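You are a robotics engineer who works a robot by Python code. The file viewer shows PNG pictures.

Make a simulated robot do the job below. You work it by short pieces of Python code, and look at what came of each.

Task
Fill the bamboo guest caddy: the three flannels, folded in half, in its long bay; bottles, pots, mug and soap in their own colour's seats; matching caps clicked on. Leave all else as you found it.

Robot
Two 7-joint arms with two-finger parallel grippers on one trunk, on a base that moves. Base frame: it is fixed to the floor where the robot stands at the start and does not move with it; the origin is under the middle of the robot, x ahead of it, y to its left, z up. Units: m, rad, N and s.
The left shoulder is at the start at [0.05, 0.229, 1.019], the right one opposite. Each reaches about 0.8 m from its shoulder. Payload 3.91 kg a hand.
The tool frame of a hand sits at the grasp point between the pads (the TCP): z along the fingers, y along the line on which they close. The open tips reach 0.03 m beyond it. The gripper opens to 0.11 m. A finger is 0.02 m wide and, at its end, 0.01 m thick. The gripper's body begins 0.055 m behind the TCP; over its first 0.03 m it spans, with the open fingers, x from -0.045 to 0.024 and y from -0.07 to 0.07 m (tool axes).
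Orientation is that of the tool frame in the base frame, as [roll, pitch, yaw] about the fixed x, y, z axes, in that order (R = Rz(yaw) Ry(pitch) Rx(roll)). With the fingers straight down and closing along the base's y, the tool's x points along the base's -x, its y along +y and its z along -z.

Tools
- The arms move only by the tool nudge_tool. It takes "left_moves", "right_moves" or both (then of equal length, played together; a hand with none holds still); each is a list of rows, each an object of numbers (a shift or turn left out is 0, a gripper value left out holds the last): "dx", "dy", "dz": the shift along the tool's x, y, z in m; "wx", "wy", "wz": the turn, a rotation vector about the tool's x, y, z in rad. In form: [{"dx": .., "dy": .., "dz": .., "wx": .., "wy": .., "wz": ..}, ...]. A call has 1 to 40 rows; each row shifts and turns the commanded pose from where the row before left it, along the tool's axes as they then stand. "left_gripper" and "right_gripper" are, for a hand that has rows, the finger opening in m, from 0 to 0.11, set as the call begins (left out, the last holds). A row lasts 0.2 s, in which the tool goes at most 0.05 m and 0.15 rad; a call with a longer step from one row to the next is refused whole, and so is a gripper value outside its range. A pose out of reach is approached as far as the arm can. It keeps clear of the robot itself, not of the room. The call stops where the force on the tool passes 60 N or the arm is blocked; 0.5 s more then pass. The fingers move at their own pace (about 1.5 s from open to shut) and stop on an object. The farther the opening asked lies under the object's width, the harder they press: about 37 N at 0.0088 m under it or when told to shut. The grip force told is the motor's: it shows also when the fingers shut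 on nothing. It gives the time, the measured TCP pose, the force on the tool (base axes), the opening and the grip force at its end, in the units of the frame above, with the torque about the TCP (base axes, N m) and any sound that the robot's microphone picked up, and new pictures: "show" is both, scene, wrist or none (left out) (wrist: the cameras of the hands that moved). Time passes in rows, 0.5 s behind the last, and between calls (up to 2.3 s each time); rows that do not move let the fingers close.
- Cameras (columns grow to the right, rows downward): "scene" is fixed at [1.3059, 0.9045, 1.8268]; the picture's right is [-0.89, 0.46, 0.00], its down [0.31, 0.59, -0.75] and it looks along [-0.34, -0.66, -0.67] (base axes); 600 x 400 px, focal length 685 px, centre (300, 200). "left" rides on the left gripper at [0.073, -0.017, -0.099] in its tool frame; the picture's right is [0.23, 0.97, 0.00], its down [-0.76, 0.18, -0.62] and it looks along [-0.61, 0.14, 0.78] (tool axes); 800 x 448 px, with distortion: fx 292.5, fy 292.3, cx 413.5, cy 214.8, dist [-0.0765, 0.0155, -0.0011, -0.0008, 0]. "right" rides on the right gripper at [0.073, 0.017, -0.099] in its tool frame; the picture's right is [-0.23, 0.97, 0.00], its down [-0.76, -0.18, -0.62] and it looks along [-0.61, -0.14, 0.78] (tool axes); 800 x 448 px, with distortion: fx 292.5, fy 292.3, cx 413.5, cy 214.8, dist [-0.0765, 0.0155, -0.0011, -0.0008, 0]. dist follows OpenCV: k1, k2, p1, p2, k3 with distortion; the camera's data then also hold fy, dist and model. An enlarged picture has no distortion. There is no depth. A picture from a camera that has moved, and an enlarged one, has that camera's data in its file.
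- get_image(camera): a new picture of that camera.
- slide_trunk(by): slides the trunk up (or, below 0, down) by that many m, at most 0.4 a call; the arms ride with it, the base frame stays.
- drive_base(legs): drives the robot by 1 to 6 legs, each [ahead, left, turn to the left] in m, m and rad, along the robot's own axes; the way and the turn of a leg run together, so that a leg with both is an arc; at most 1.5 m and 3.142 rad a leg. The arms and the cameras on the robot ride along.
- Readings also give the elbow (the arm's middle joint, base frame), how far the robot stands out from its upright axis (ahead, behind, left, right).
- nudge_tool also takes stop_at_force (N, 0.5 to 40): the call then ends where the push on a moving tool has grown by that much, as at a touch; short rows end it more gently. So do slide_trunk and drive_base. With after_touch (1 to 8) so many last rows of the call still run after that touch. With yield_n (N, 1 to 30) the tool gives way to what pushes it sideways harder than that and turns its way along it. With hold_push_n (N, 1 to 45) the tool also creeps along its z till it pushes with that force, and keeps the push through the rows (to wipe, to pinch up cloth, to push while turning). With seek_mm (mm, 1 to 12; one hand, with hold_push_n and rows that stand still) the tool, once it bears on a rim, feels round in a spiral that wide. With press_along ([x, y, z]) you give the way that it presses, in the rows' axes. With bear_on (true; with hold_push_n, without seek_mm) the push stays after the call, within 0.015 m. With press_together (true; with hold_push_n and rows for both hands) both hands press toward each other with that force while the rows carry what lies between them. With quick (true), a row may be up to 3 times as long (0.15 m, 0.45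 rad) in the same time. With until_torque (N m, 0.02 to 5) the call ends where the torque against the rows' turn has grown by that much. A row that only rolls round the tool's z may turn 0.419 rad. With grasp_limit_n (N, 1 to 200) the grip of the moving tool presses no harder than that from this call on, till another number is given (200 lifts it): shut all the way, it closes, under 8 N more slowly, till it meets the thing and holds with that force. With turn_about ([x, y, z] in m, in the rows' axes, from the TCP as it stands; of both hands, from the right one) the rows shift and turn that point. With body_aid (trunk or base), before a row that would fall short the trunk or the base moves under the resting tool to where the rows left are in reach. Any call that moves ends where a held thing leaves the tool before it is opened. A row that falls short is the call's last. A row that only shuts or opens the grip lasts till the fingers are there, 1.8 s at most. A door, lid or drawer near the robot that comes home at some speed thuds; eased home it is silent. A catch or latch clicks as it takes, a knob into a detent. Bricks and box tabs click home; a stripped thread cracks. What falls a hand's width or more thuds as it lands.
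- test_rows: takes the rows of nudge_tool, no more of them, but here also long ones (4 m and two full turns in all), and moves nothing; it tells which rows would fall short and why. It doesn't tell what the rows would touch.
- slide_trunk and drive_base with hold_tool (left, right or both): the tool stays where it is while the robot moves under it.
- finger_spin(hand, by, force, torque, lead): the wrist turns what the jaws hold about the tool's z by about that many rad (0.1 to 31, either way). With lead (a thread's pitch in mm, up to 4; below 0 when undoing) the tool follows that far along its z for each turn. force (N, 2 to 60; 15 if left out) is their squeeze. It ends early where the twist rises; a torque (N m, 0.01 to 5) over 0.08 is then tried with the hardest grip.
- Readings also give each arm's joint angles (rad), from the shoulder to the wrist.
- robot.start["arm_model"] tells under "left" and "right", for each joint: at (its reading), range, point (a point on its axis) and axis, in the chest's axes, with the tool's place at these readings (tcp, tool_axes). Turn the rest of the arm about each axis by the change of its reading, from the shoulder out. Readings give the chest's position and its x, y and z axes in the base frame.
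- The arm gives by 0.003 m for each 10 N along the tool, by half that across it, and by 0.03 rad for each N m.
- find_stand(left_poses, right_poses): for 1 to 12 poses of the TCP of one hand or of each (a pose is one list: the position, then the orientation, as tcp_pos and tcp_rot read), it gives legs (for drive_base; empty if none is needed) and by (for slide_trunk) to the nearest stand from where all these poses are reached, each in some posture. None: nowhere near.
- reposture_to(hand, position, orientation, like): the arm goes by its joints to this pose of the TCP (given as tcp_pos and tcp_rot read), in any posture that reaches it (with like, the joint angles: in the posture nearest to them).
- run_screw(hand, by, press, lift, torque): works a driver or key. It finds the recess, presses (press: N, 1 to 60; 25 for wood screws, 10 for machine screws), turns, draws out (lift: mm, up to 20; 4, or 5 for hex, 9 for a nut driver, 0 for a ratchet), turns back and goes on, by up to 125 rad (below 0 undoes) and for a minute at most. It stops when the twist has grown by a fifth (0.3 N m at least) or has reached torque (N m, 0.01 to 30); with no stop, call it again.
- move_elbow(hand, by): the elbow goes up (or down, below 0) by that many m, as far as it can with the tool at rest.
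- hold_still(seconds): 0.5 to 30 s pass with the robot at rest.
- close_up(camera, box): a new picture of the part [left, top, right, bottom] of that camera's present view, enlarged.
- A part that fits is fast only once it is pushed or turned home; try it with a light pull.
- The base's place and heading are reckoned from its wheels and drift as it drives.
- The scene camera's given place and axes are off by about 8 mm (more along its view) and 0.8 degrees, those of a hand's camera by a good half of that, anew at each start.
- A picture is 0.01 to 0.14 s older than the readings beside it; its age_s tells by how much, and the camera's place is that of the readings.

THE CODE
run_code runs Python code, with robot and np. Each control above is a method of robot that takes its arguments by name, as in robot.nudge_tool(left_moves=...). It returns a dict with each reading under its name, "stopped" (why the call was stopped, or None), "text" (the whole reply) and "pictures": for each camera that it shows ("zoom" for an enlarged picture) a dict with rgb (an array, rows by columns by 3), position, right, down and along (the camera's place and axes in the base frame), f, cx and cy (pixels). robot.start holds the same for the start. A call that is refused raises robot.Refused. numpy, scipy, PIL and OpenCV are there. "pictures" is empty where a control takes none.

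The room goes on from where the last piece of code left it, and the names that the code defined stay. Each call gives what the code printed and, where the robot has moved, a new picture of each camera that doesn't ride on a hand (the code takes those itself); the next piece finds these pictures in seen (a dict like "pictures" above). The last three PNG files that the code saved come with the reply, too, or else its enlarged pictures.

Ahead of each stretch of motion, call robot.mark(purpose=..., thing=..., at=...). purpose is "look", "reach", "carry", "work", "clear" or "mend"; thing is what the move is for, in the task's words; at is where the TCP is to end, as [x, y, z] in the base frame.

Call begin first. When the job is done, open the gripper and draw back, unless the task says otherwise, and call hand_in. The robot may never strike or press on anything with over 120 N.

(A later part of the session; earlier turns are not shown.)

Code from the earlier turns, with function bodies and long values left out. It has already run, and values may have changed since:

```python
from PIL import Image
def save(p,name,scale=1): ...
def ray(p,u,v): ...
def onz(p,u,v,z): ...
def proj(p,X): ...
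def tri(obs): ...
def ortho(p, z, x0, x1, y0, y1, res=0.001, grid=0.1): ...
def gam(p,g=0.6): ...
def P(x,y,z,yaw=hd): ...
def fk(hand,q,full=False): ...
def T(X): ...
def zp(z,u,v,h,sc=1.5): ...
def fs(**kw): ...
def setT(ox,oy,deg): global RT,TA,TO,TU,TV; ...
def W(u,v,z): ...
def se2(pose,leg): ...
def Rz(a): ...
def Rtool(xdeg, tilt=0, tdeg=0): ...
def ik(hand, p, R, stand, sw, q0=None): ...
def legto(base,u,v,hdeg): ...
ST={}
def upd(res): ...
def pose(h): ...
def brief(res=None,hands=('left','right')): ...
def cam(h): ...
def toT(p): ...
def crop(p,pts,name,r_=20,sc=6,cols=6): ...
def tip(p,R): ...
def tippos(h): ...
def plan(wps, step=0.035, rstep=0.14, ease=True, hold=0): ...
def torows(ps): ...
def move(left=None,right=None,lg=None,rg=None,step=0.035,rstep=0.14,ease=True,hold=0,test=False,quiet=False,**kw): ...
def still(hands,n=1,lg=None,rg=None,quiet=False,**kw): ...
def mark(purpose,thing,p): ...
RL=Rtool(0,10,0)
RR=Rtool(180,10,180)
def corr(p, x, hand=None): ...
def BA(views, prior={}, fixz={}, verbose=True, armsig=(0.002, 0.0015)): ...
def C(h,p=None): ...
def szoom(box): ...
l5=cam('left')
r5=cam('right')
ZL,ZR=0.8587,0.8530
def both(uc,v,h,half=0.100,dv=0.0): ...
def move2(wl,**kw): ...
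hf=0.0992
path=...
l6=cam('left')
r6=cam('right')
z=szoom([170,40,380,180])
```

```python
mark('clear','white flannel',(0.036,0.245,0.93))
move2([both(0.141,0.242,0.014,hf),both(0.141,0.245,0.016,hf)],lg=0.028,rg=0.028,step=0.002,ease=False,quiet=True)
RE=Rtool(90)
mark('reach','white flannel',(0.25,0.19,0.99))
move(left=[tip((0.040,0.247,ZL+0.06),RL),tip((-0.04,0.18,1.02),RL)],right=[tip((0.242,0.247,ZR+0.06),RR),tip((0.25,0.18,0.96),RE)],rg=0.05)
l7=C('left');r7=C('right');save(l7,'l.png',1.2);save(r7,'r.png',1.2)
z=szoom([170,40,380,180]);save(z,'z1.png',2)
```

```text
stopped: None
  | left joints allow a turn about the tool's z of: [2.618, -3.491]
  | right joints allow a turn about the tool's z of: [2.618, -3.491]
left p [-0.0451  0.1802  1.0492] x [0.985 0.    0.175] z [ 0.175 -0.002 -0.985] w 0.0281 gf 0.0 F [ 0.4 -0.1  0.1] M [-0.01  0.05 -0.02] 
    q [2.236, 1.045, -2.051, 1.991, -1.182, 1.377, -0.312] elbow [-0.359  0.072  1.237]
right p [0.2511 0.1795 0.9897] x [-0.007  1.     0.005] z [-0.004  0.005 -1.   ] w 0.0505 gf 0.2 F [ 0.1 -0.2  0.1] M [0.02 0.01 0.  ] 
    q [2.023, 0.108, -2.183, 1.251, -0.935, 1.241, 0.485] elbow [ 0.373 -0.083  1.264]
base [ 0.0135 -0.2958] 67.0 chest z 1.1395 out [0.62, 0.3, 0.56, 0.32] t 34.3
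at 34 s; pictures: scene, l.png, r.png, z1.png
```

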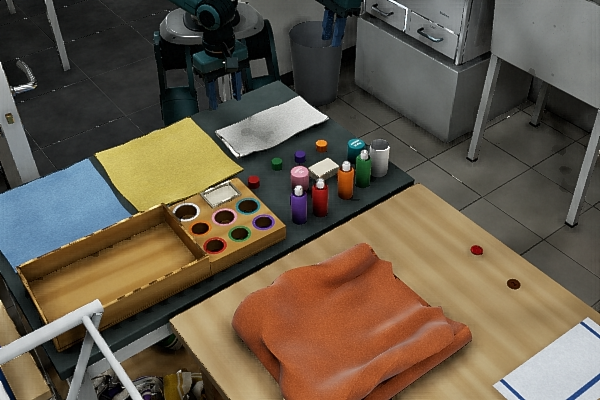

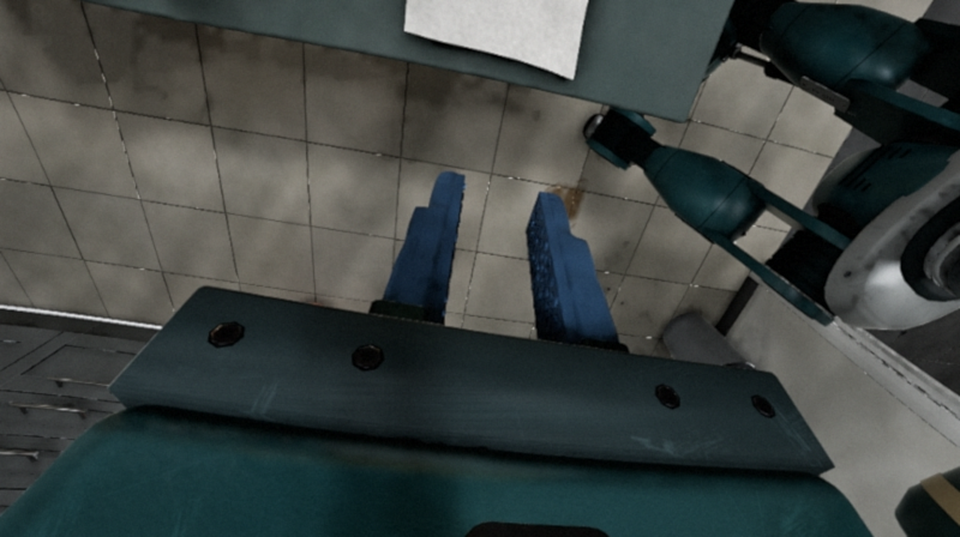

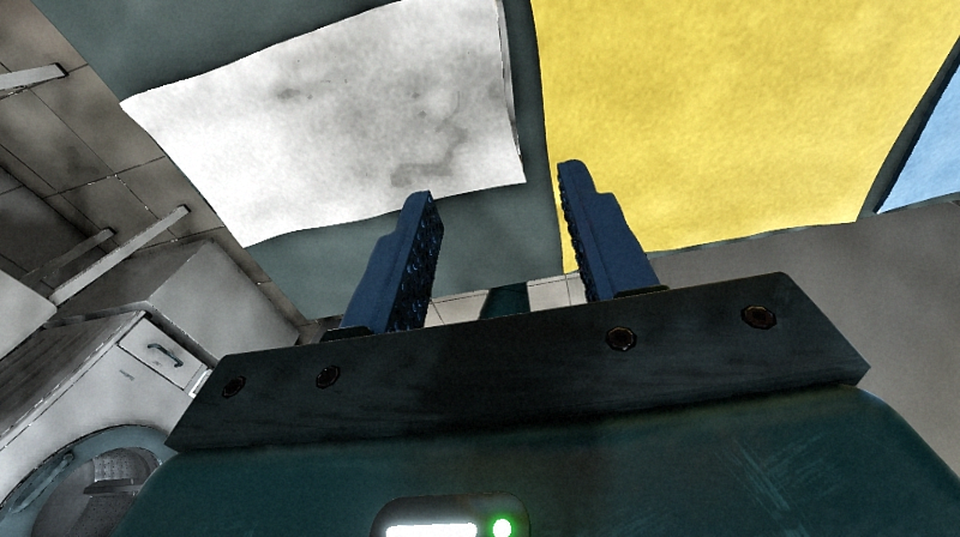

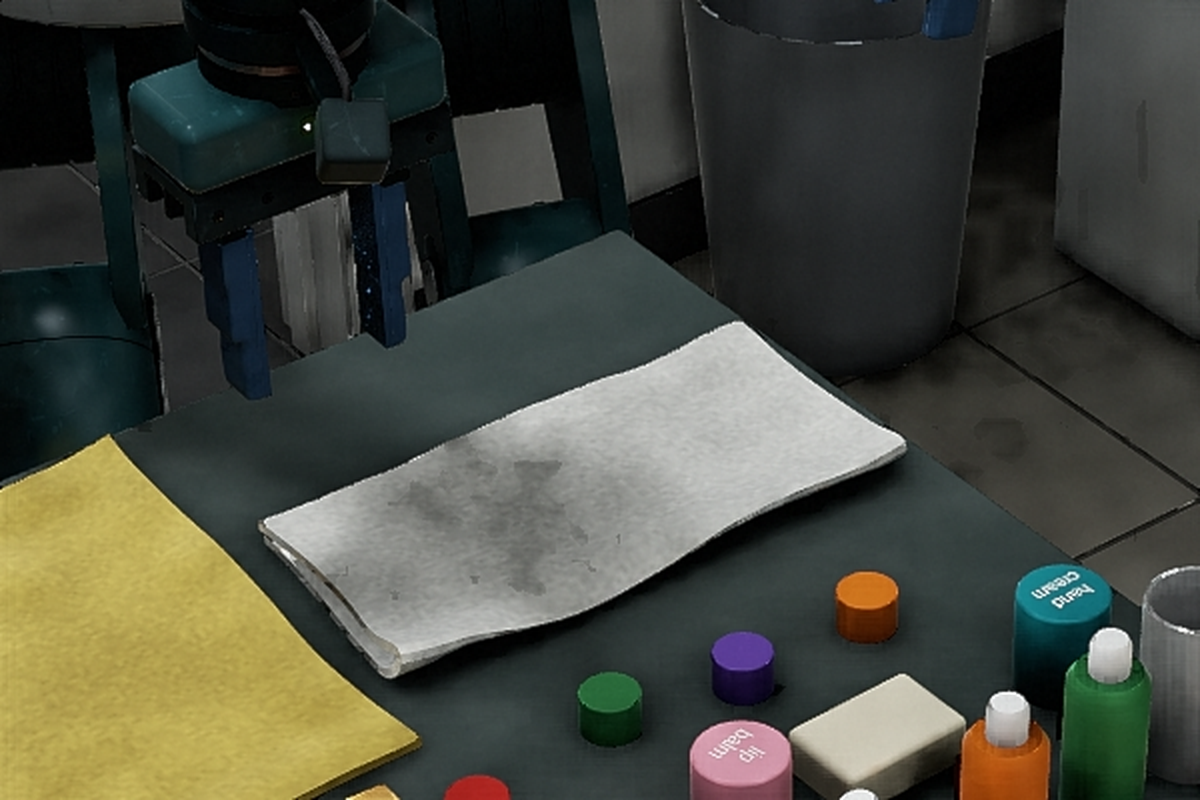

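```python
a=ortho(r7,0.860,-0.02,0.36,0.05,0.32,0.0007,0.05);b=ortho(z,0.863,-0.02,0.36,0.05,0.32,0.0007,0.05)
Image.fromarray(np.hstack([a,b])).save('o.png')
z=szoom([205,115,265,165]);save(z,'z1.png',1.5)
```

```text
at 34 s; pictures: o.png, z1.png
```

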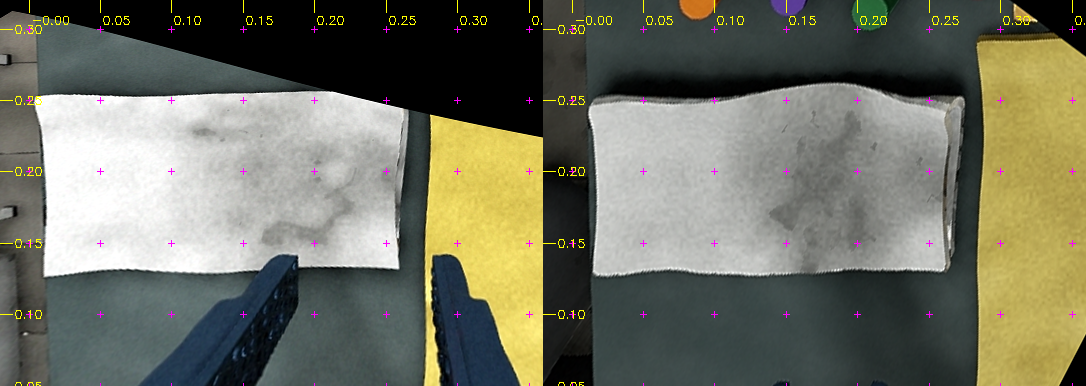

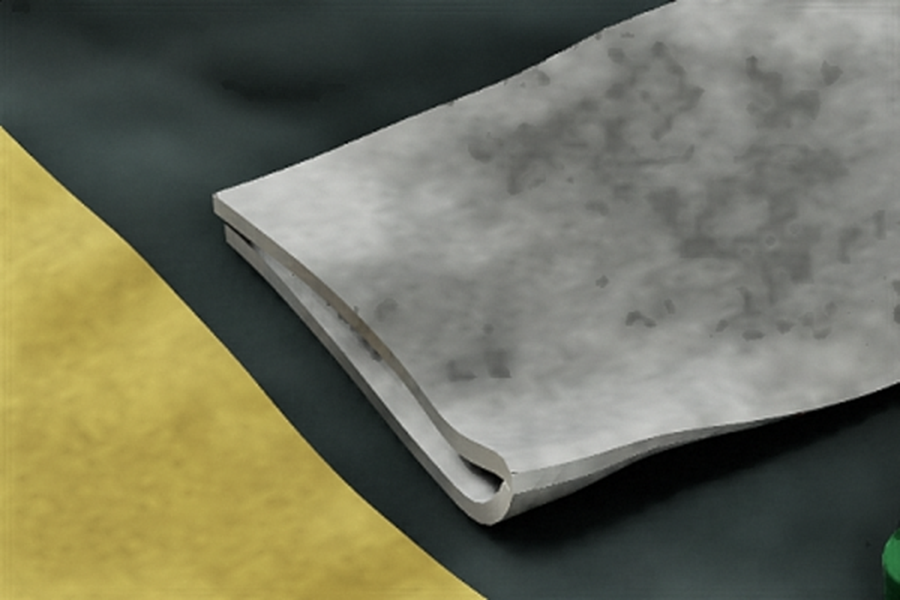

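```python
mark('reach','white flannel',(0.230,0.192,0.885))
move(right=[tip((0.230,0.192,0.865),RE)],rg=0.04,step=0.03,quiet=True)
still(('right',),6,hold_push_n=6,bear_on=True);print(tippos('right'))
r8a=C('right')
if ST['right_contact_force'][2]>3:
    still(('right',),2,rg=0.0,hold_push_n=6);print(tippos('right'))
r8=C('right');save(r8a,'l.png',1.2);save(r8,'r.png',1.2)
z=szoom([200,95,290,165]);save(z,'z1.png',1.5)
```

```text
stopped: None
  | right joints allow a turn about the tool's z of: [2.618, -3.491]
right p [0.2297 0.1926 0.8852] x [ 0.002  1.    -0.   ] z [ 0.004 -0.    -1.   ] w 0.0402 gf 0.0 F [ 0.1 -1.2  4. ] M [-0.03  0.01  0.01] 
    q [1.792, 0.016, -2.203, 1.145, -1.068, 1.126, 0.543] elbow [ 0.356 -0.052  1.196]
base [ 0.0135 -0.2958] 67.0 chest z 1.1391 out [0.63, 0.3, 0.56, 0.3] t 37.2
[0.2298 0.1926 0.8552]
stopped: None
  | right joints allow a turn about the tool's z of: [2.618, -3.491]
right p [0.2292 0.1927 0.8845] x [0.002 1.    0.003] z [ 0.002  0.003 -1.   ] w 0.0049 gf 11.5 F [-1.  -0.7  6.2] M [0.01 0.01 0.  ] 
    q [1.789, 0.014, -2.203, 1.143, -1.07, 1.122, 0.543] elbow [ 0.355 -0.052  1.195]
base [ 0.0135 -0.2958] 67.0 chest z 1.139 out [0.63, 0.3, 0.56, 0.3] t 42.5
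[0.2293 0.1928 0.8545]
at 43 s; pictures: scene, l.png, r.png, z1.png
```

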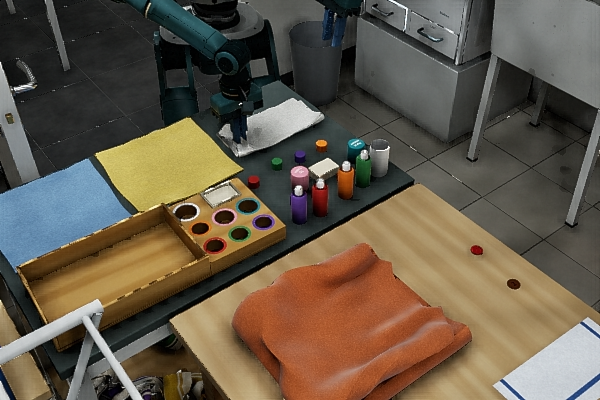

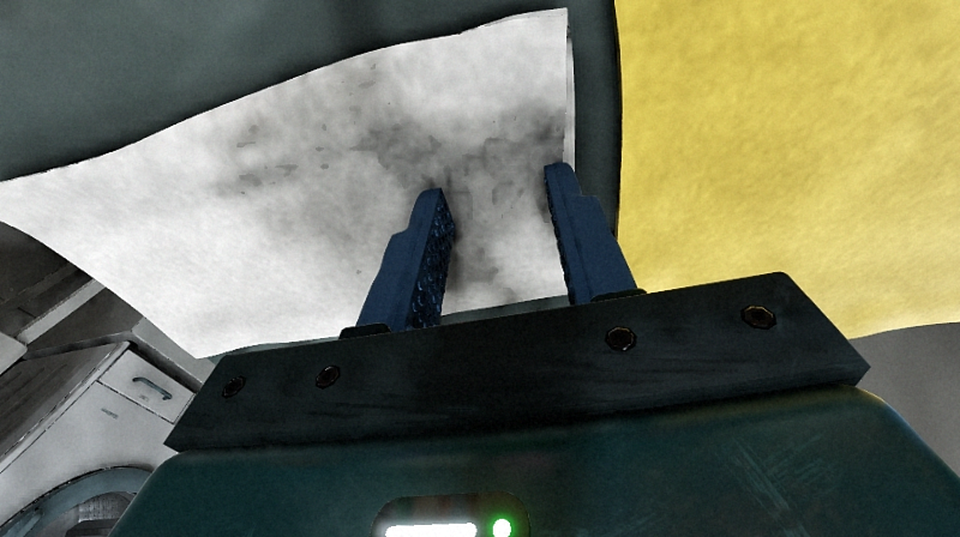

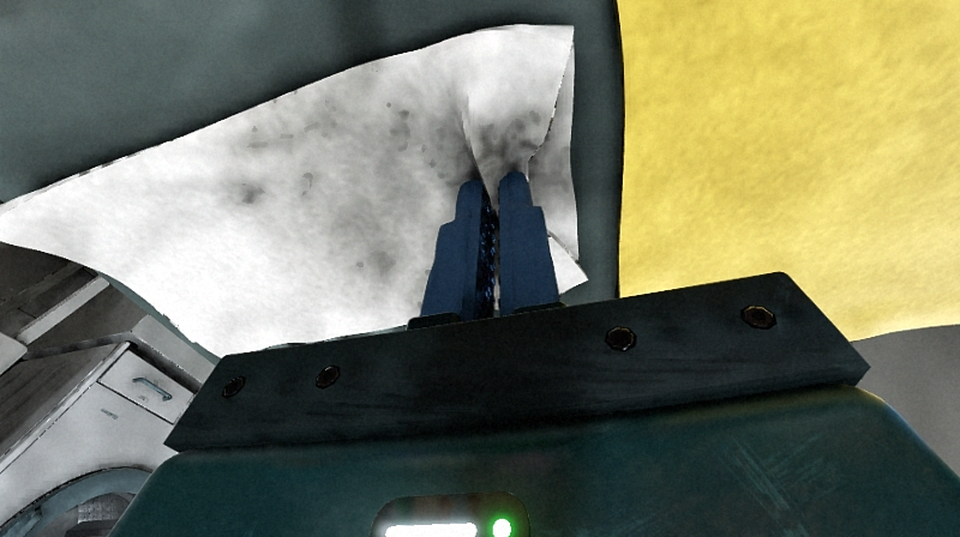

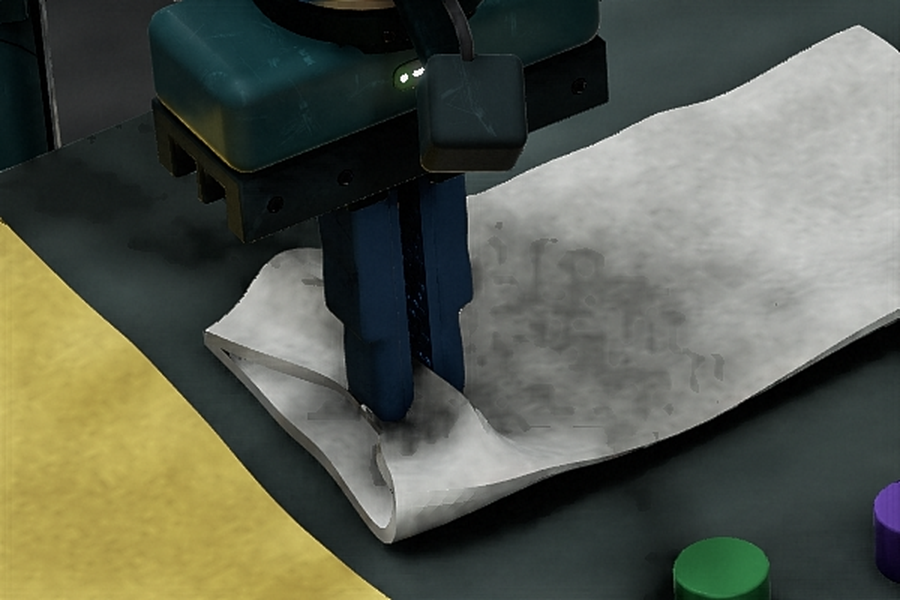

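```python
mark('mend','white flannel',(0.245,0.192,0.885))
still(('right',),3,rg=0.04,hold_push_n=3,quiet=True)
RE5=Rtool(90,5,180)
move(right=[tip((0.230,0.192,0.872),RE),tip((0.2425,0.192,0.870),RE5)],step=0.012,quiet=True)
move(right=[tip((0.2425,0.192,0.866),RE5)],rg=0.05,step=0.002,ease=False)
r9=C('right');save(r9,'r.png',1.5)
a=ortho(r9,0.856,0.15,0.33,0.1,0.28,0.0003,0.02);Image.fromarray(a).save('o.png')
z=szoom([200,95,290,165]);save(z,'z1.png',1.5)
```

```text
stopped: None
  | right joints allow a turn about the tool's z of: [2.618, -3.491]
right p [0.2453 0.1915 0.8956] x [ 0.002  1.    -0.002] z [-0.085 -0.002 -0.996] w 0.0497 gf 0.1 F [-0.1 -0.1  0.1] M [ 0.01 -0.02 -0.01] 
    q [1.785, 0.099, -2.155, 1.157, -1.031, 1.129, 0.463] elbow [ 0.378 -0.062  1.194]
base [ 0.0135 -0.2958] 67.0 chest z 1.139 out [0.64, 0.3, 0.56, 0.32] t 45.8
at 46 s; pictures: scene, r.png, o.png, z1.png
```

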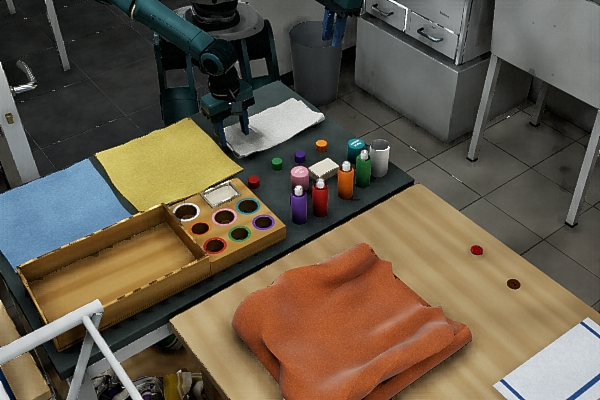

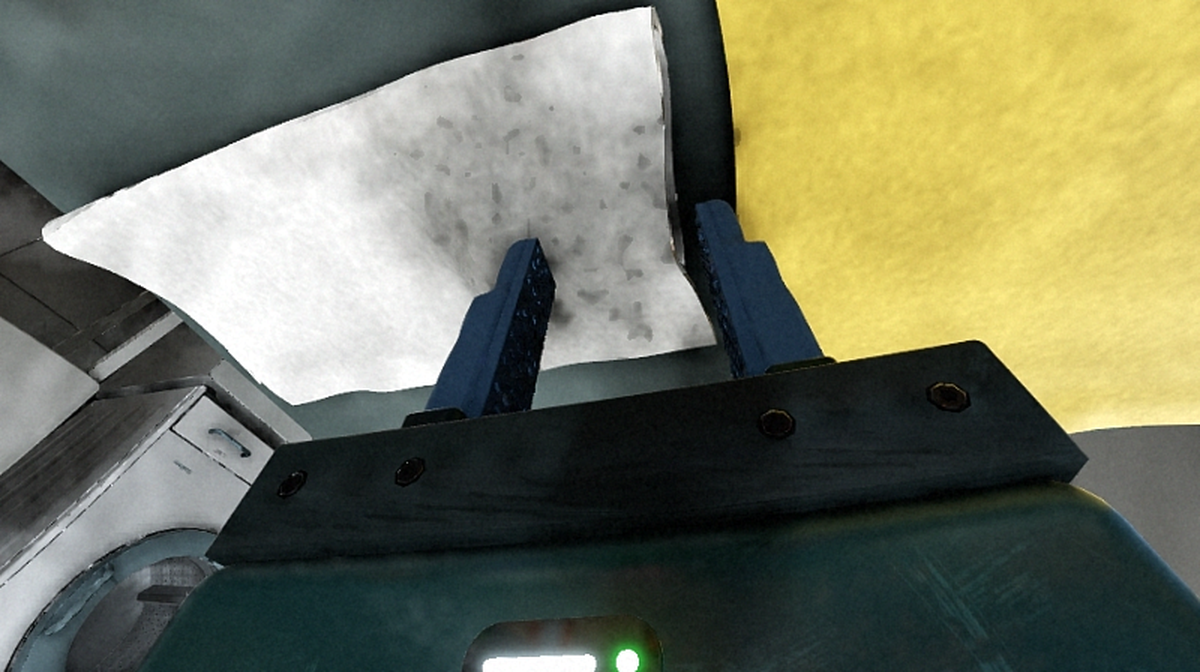

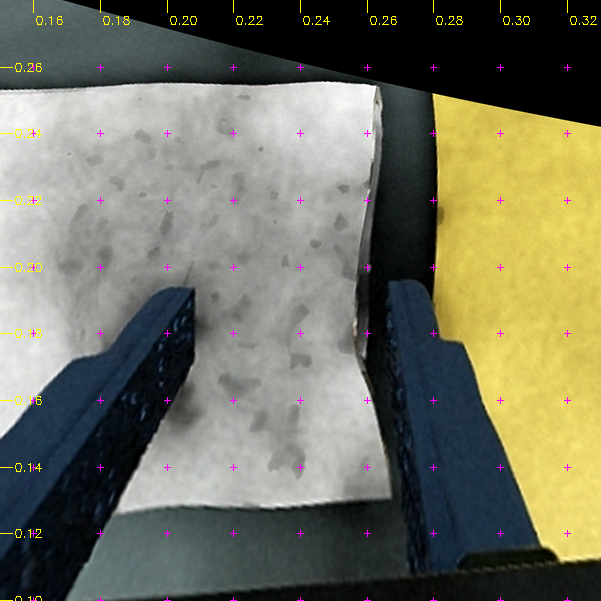

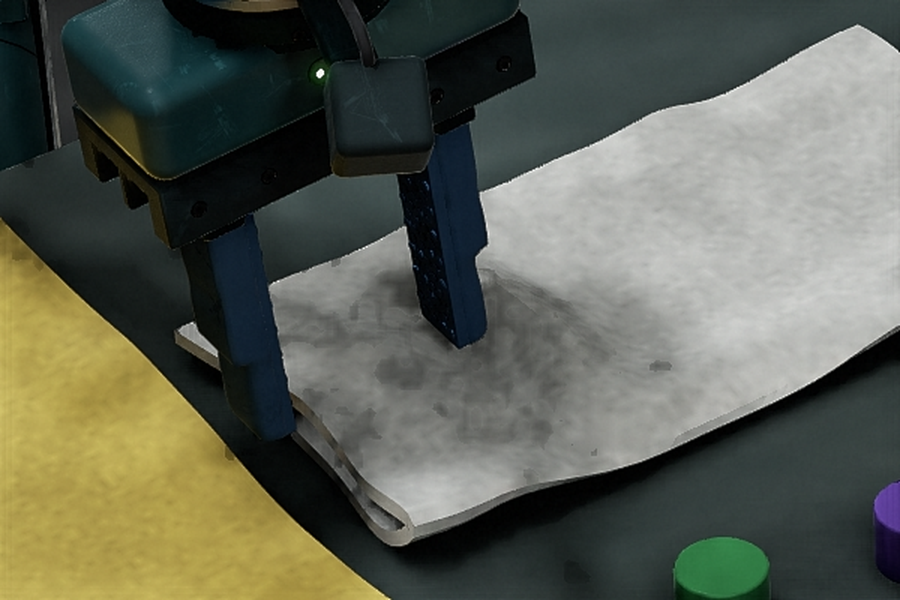

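```python
mark('reach','white flannel',(0.245,0.192,0.884))
move(right=[tip((0.2415,0.192,0.858),RE5)],step=0.01,quiet=True)
still(('right',),5,hold_push_n=5,bear_on=True);print(tippos('right'))
def shiftrows(h,d,n,extra=0):
    p,R=pose(h);dd=R.T@np.array(d)/n
    return [dict(dx=float(dd[0]),dy=float(dd[1]),dz=float(dd[2])) for _ in range(n)]+[{'dz':0.0}]*extra
if ST['right_contact_force'][2]>2.5:
    res=upd(robot.nudge_tool(right_moves=shiftrows('right',(-0.009,0,0),1,1),right_gripper=0.028,hold_push_n=5,bear_on=True));brief(res,('right',));print(tippos('right'))
r9=C('right');save(r9,'r.png',1.5)
z=szoom([200,95,290,165]);save(z,'z1.png',1.5)
```

```text
stopped: None
  | right joints allow a turn about the tool's z of: [2.618, -3.491]
right p [0.2435 0.1927 0.8816] x [0.002 1.    0.   ] z [-0.087  0.    -0.996] w 0.0497 gf 0.1 F [ 0.4 -0.4  3.6] M [-0.01  0.08  0.01] 
    q [1.756, 0.089, -2.162, 1.141, -1.044, 1.11, 0.463] elbow [ 0.377 -0.06   1.186]
base [ 0.0136 -0.2958] 67.0 chest z 1.1391 out [0.64, 0.3, 0.56, 0.32] t 47.7
[0.2409 0.1927 0.8517]
stopped: None
  | right joints allow a turn about the tool's z of: [2.618, -3.491]
right p [0.2345 0.1926 0.8818] x [0.002 1.    0.002] z [-0.092  0.002 -0.996] w 0.0281 gf 0.6 F [-0.8 -0.4  4.6] M [0.01 0.11 0.01] 
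    q [1.758, 0.077, -2.157, 1.143, -1.042, 1.107, 0.478] elbow [ 0.373 -0.058  1.186]
base [ 0.0136 -0.2958] 67.0 chest z 1.1391 out [0.64, 0.3, 0.56, 0.31] t 48.3
[0.2317 0.1927 0.8519]
at 48 s; pictures: scene, r.png, z1.png
```

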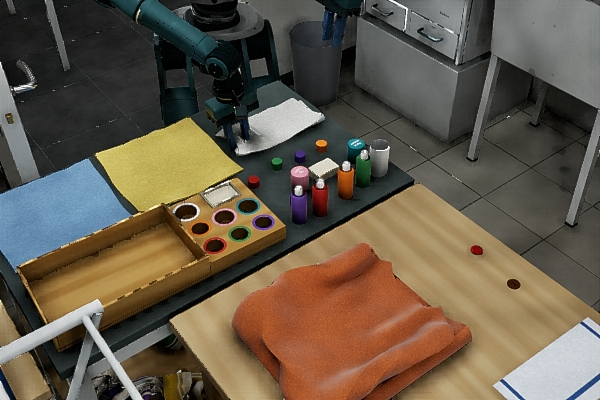

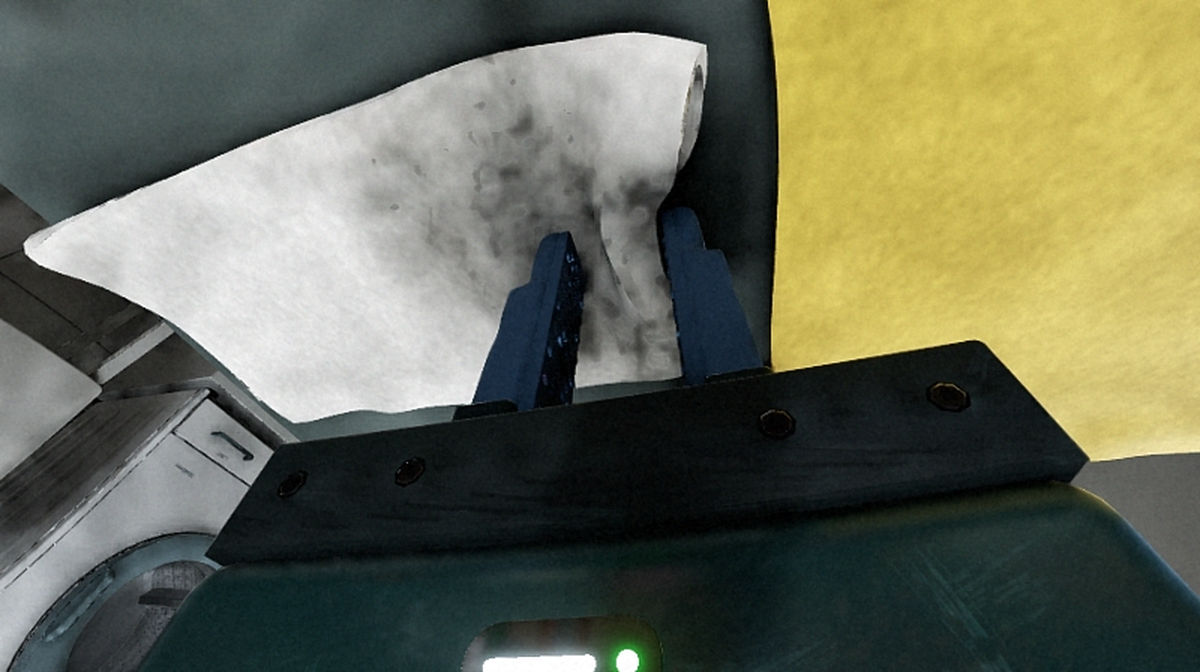

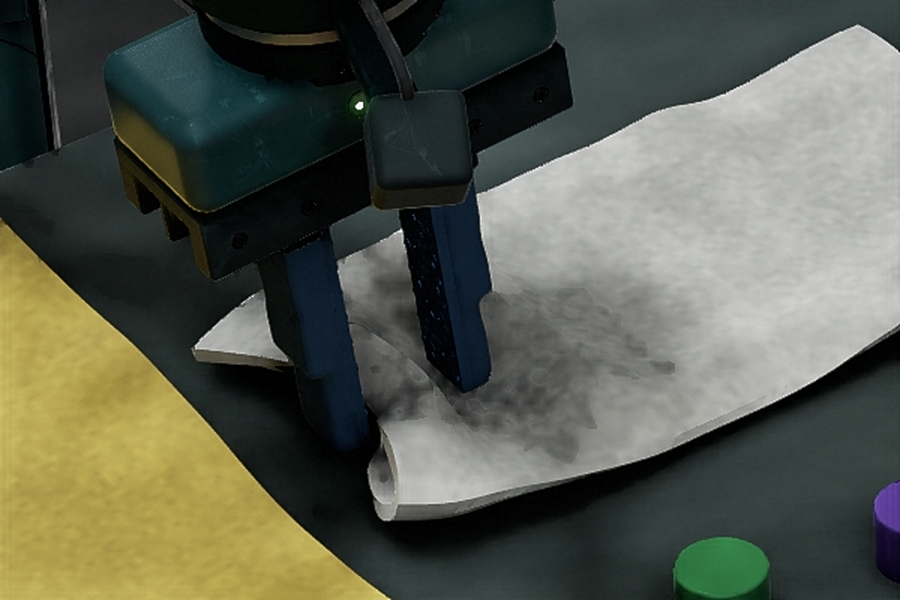

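```python
res=upd(robot.nudge_tool(right_moves=shiftrows('right',(-0.008,0,0),1,3),right_gripper=0.0,hold_push_n=4));brief(res,('right',));print(tippos('right'))
r9=C('right');save(r9,'r.png',1.5)
z=szoom([200,95,290,165]);save(z,'z1.png',1.5)
```

```text
stopped: None
  | right joints allow a turn about the tool's z of: [2.618, -3.491]
right p [0.2248 0.193  0.8865] x [-0.003  1.     0.002] z [-0.096  0.002 -0.995] w 0.0084 gf 37.0 F [-2.1  0.7  8.9] M [ 0.09 -0.    0.02] 
    q [1.763, 0.063, -2.149, 1.145, -1.04, 1.11, 0.489] elbow [ 0.368 -0.056  1.188]
base [ 0.0135 -0.2958] 67.0 chest z 1.1392 out [0.63, 0.3, 0.56, 0.31] t 49.4
[0.2219 0.193  0.8566]
at 49 s; pictures: scene, r.png, z1.png
```

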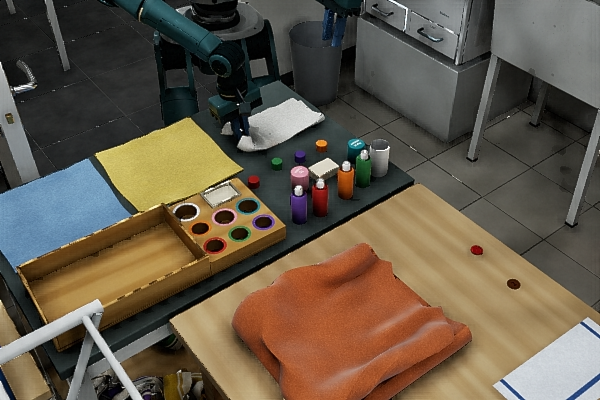

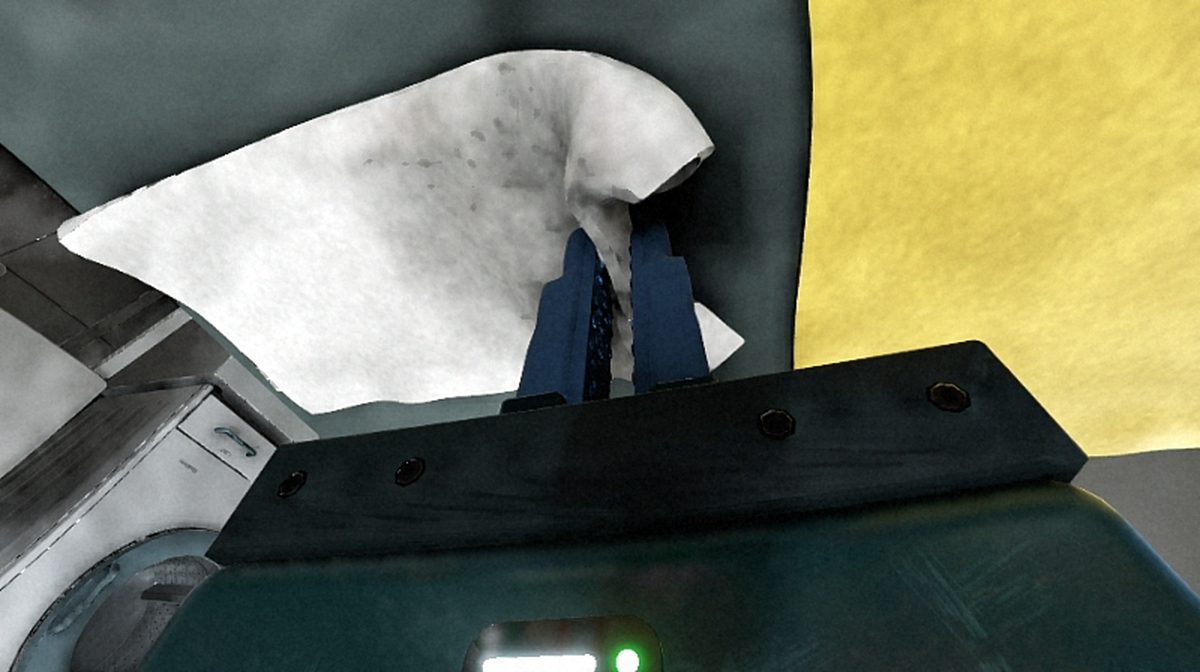

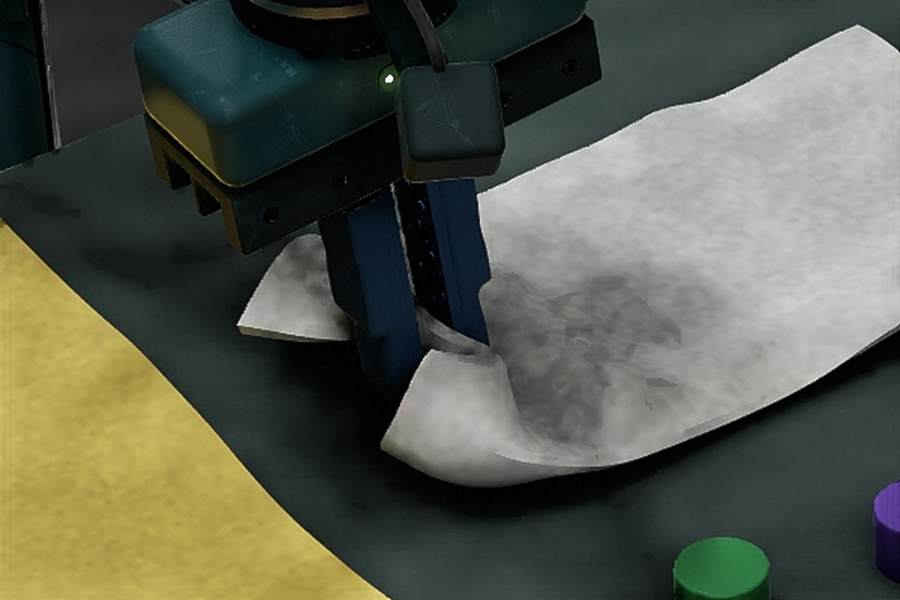

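```python
mark('carry','white flannel',(0.19,0.19,1.16))
move(right=[tip((0.220,0.192,0.89),RE5),tip((0.205,0.192,0.97),RE)],step=0.025)
r9=C('right');save(r9,'r.png',1.2)
z=szoom([180,30,360,165]);save(z,'z1.png',1.8)
```

```text
stopped: None
  | right joints allow a turn about the tool's z of: [2.618, -3.665]
right p [0.2051 0.1913 0.9963] x [-0.001  1.    -0.002] z [ 0.004 -0.002 -1.   ] w 0.0078 gf 34.9 F [-0.2  0.  -0.1] M [0.   0.09 0.01] 
    q [1.967, 0.012, -2.073, 1.154, -0.993, 1.325, 0.56] elbow [ 0.347 -0.065  1.25 ]
base [ 0.0136 -0.2958] 67.0 chest z 1.1392 out [0.62, 0.3, 0.56, 0.3] t 51.1
at 51 s; pictures: scene, r.png, z1.png
```

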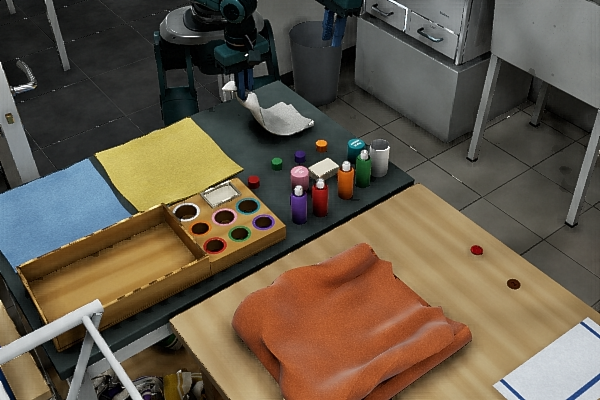

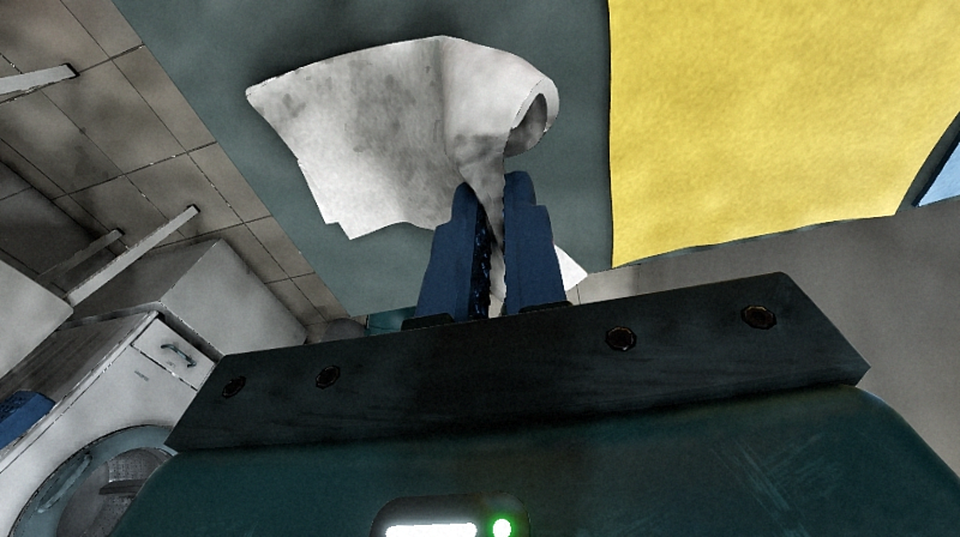

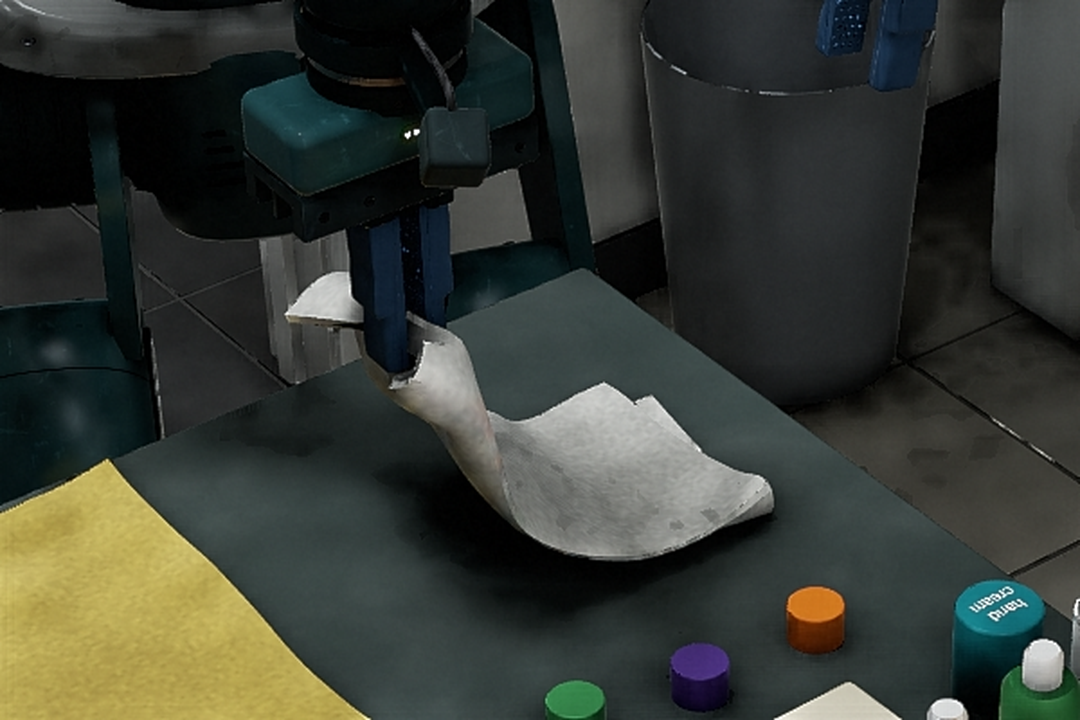

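```python
move(right=[tip((0.185,0.185,1.06),RE),tip((0.185,0.17,1.135),RE)],step=0.025)
r9=C('right');save(r9,'r.png',1.2);l9=C('left');save(l9,'l.png',1.2)
z=szoom([160,0,340,135]);save(z,'z1.png',1.8)
```

```text
stopped: None
  | right joints allow a turn about the tool's z of: [2.793, -3.665]
right p [0.1853 0.1706 1.1646] x [-0.     1.    -0.003] z [ 0.004 -0.003 -1.   ] w 0.0078 gf 35.1 F [ 0.1 -0.1 -0.4] M [0.02 0.11 0.02] 
    q [2.21, -0.026, -1.934, 0.988, -0.845, 1.653, 0.522] elbow [ 0.32  -0.094  1.318]
base [ 0.0135 -0.2958] 67.0 chest z 1.1391 out [0.59, 0.3, 0.56, 0.3] t 53.4
at 54 s; pictures: scene, r.png, l.png, z1.png
```

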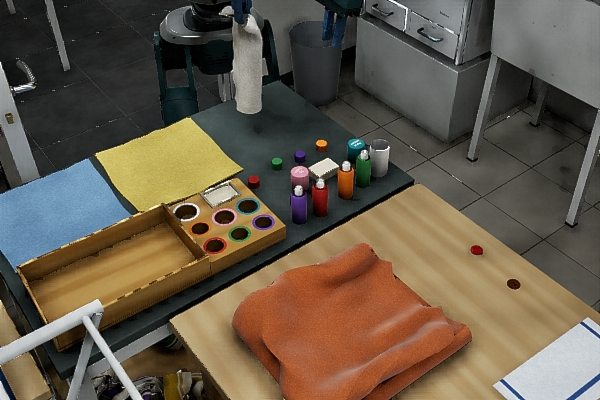

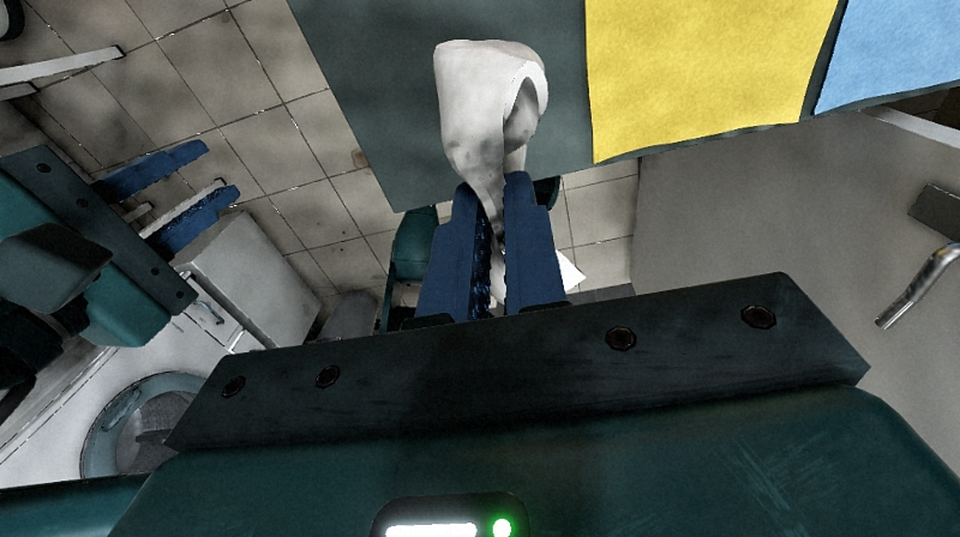

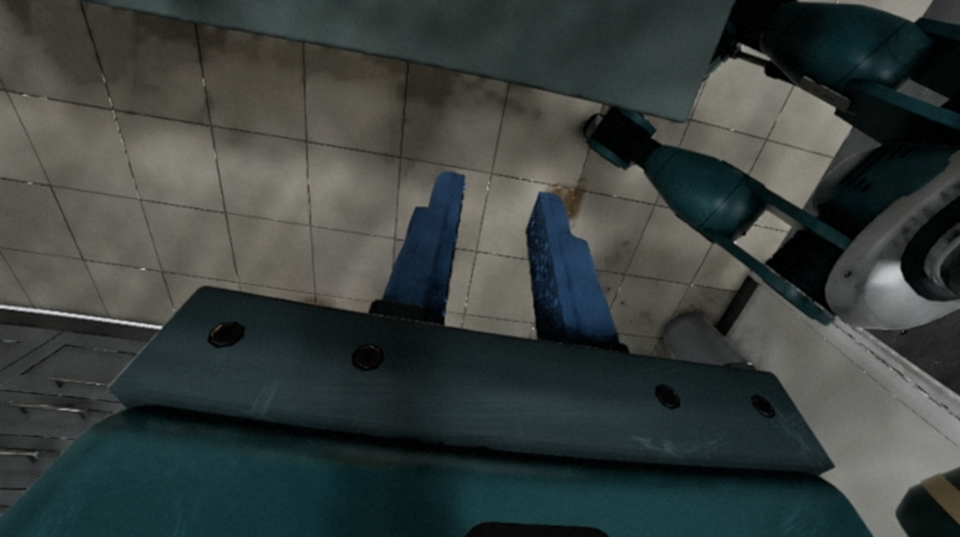

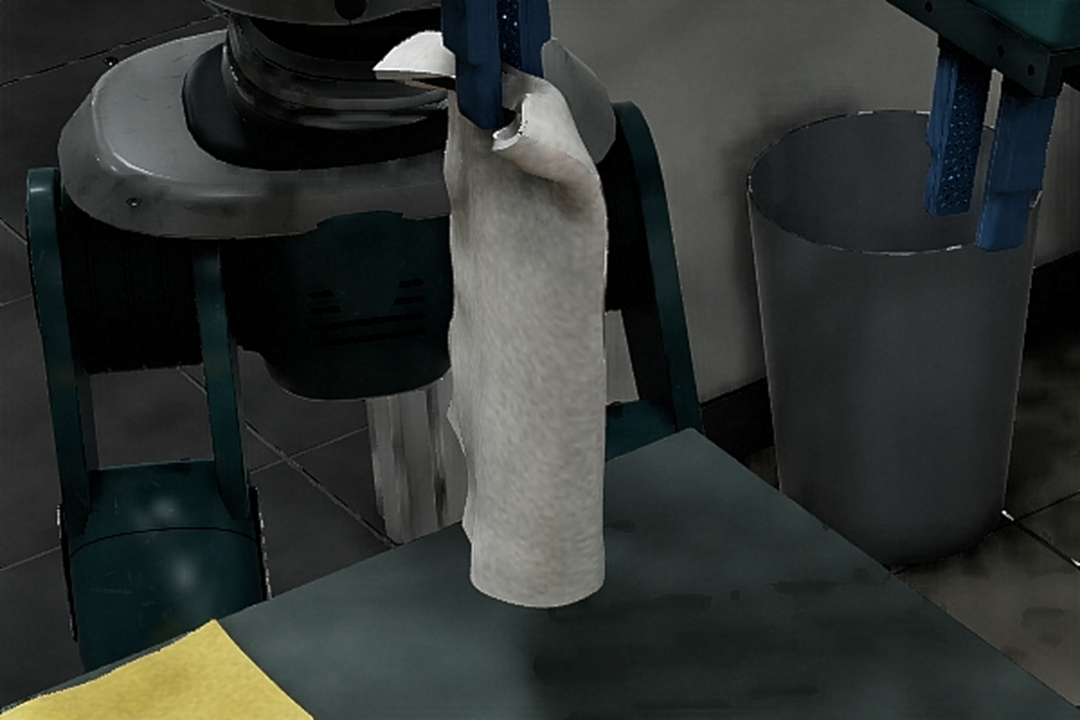

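```python
mark('carry','white flannel',(0.185,0.17,1.165))
res=upd(robot.slide_trunk(by=0.07,hold_tool='right'));brief(res,('right',))
lg=legto(ST['robot x, y, heading'],0.31,-0.26,135);print(lg)
res=upd(robot.drive_base(legs=[lg],hold_tool='right'));brief(res)
r10=C('right');save(r10,'r.png',1.5);l10=C('left');save(l10,'l.png',1.5)
```

```text
stopped: None
right p [0.1857 0.171  1.1642] x [-0.001  1.    -0.002] z [ 0.004 -0.002 -1.   ] w 0.0078 gf 35.2 F [ 0.   0.2 -0.2] M [-0.01  0.09  0.01] 
    q [2.138, 0.014, -1.991, 1.157, -0.89, 1.482, 0.583] elbow [ 0.338 -0.088  1.369]
base [ 0.0135 -0.2958] 67.0 chest z 1.2094 out [0.59, 0.3, 0.56, 0.3] t 55.7
[-0.022889024189848898, -0.31602197005344307, 1.1860381351158509]
stopped: stopped in leg 1: the robot was blocked (the scanner: something stands in the base's way); the commanded pose is now the measured one
  | stops so far: 1
  | stopped in leg 1: the robot was blocked (the scanner: something stands in the base's way); the commanded pose is now the measured one
left p [-0.1587 -0.1393  1.1191] x [0.374 0.911 0.175] z [ 0.068  0.161 -0.985] w 0.0281 gf 0.1 F [ 0.3 -0.   0.2] M [0.   0.03 0.  ] 
    q [2.231, 1.045, -2.046, 1.988, -1.183, 1.381, -0.314] elbow [-0.177 -0.471  1.307]
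right p [0.1723 0.1686 1.1645] x [-0.021  1.    -0.002] z [ 0.005 -0.002 -1.   ] w 0.0078 gf 35.7 F [-0.  -0.1 -0.3] M [ 0.03  0.1  -0.02] 
    q [2.581, 0.705, -2.367, 1.934, -0.899, 1.349, 1.602] elbow [0.467 0.168 1.41 ]
base [ 0.3047 -0.2626] 134.5 chest z 1.2094 out [0.47, 0.3, 0.56, 0.5] t 68.3
at 68 s; pictures: scene, r.png, l.png
```

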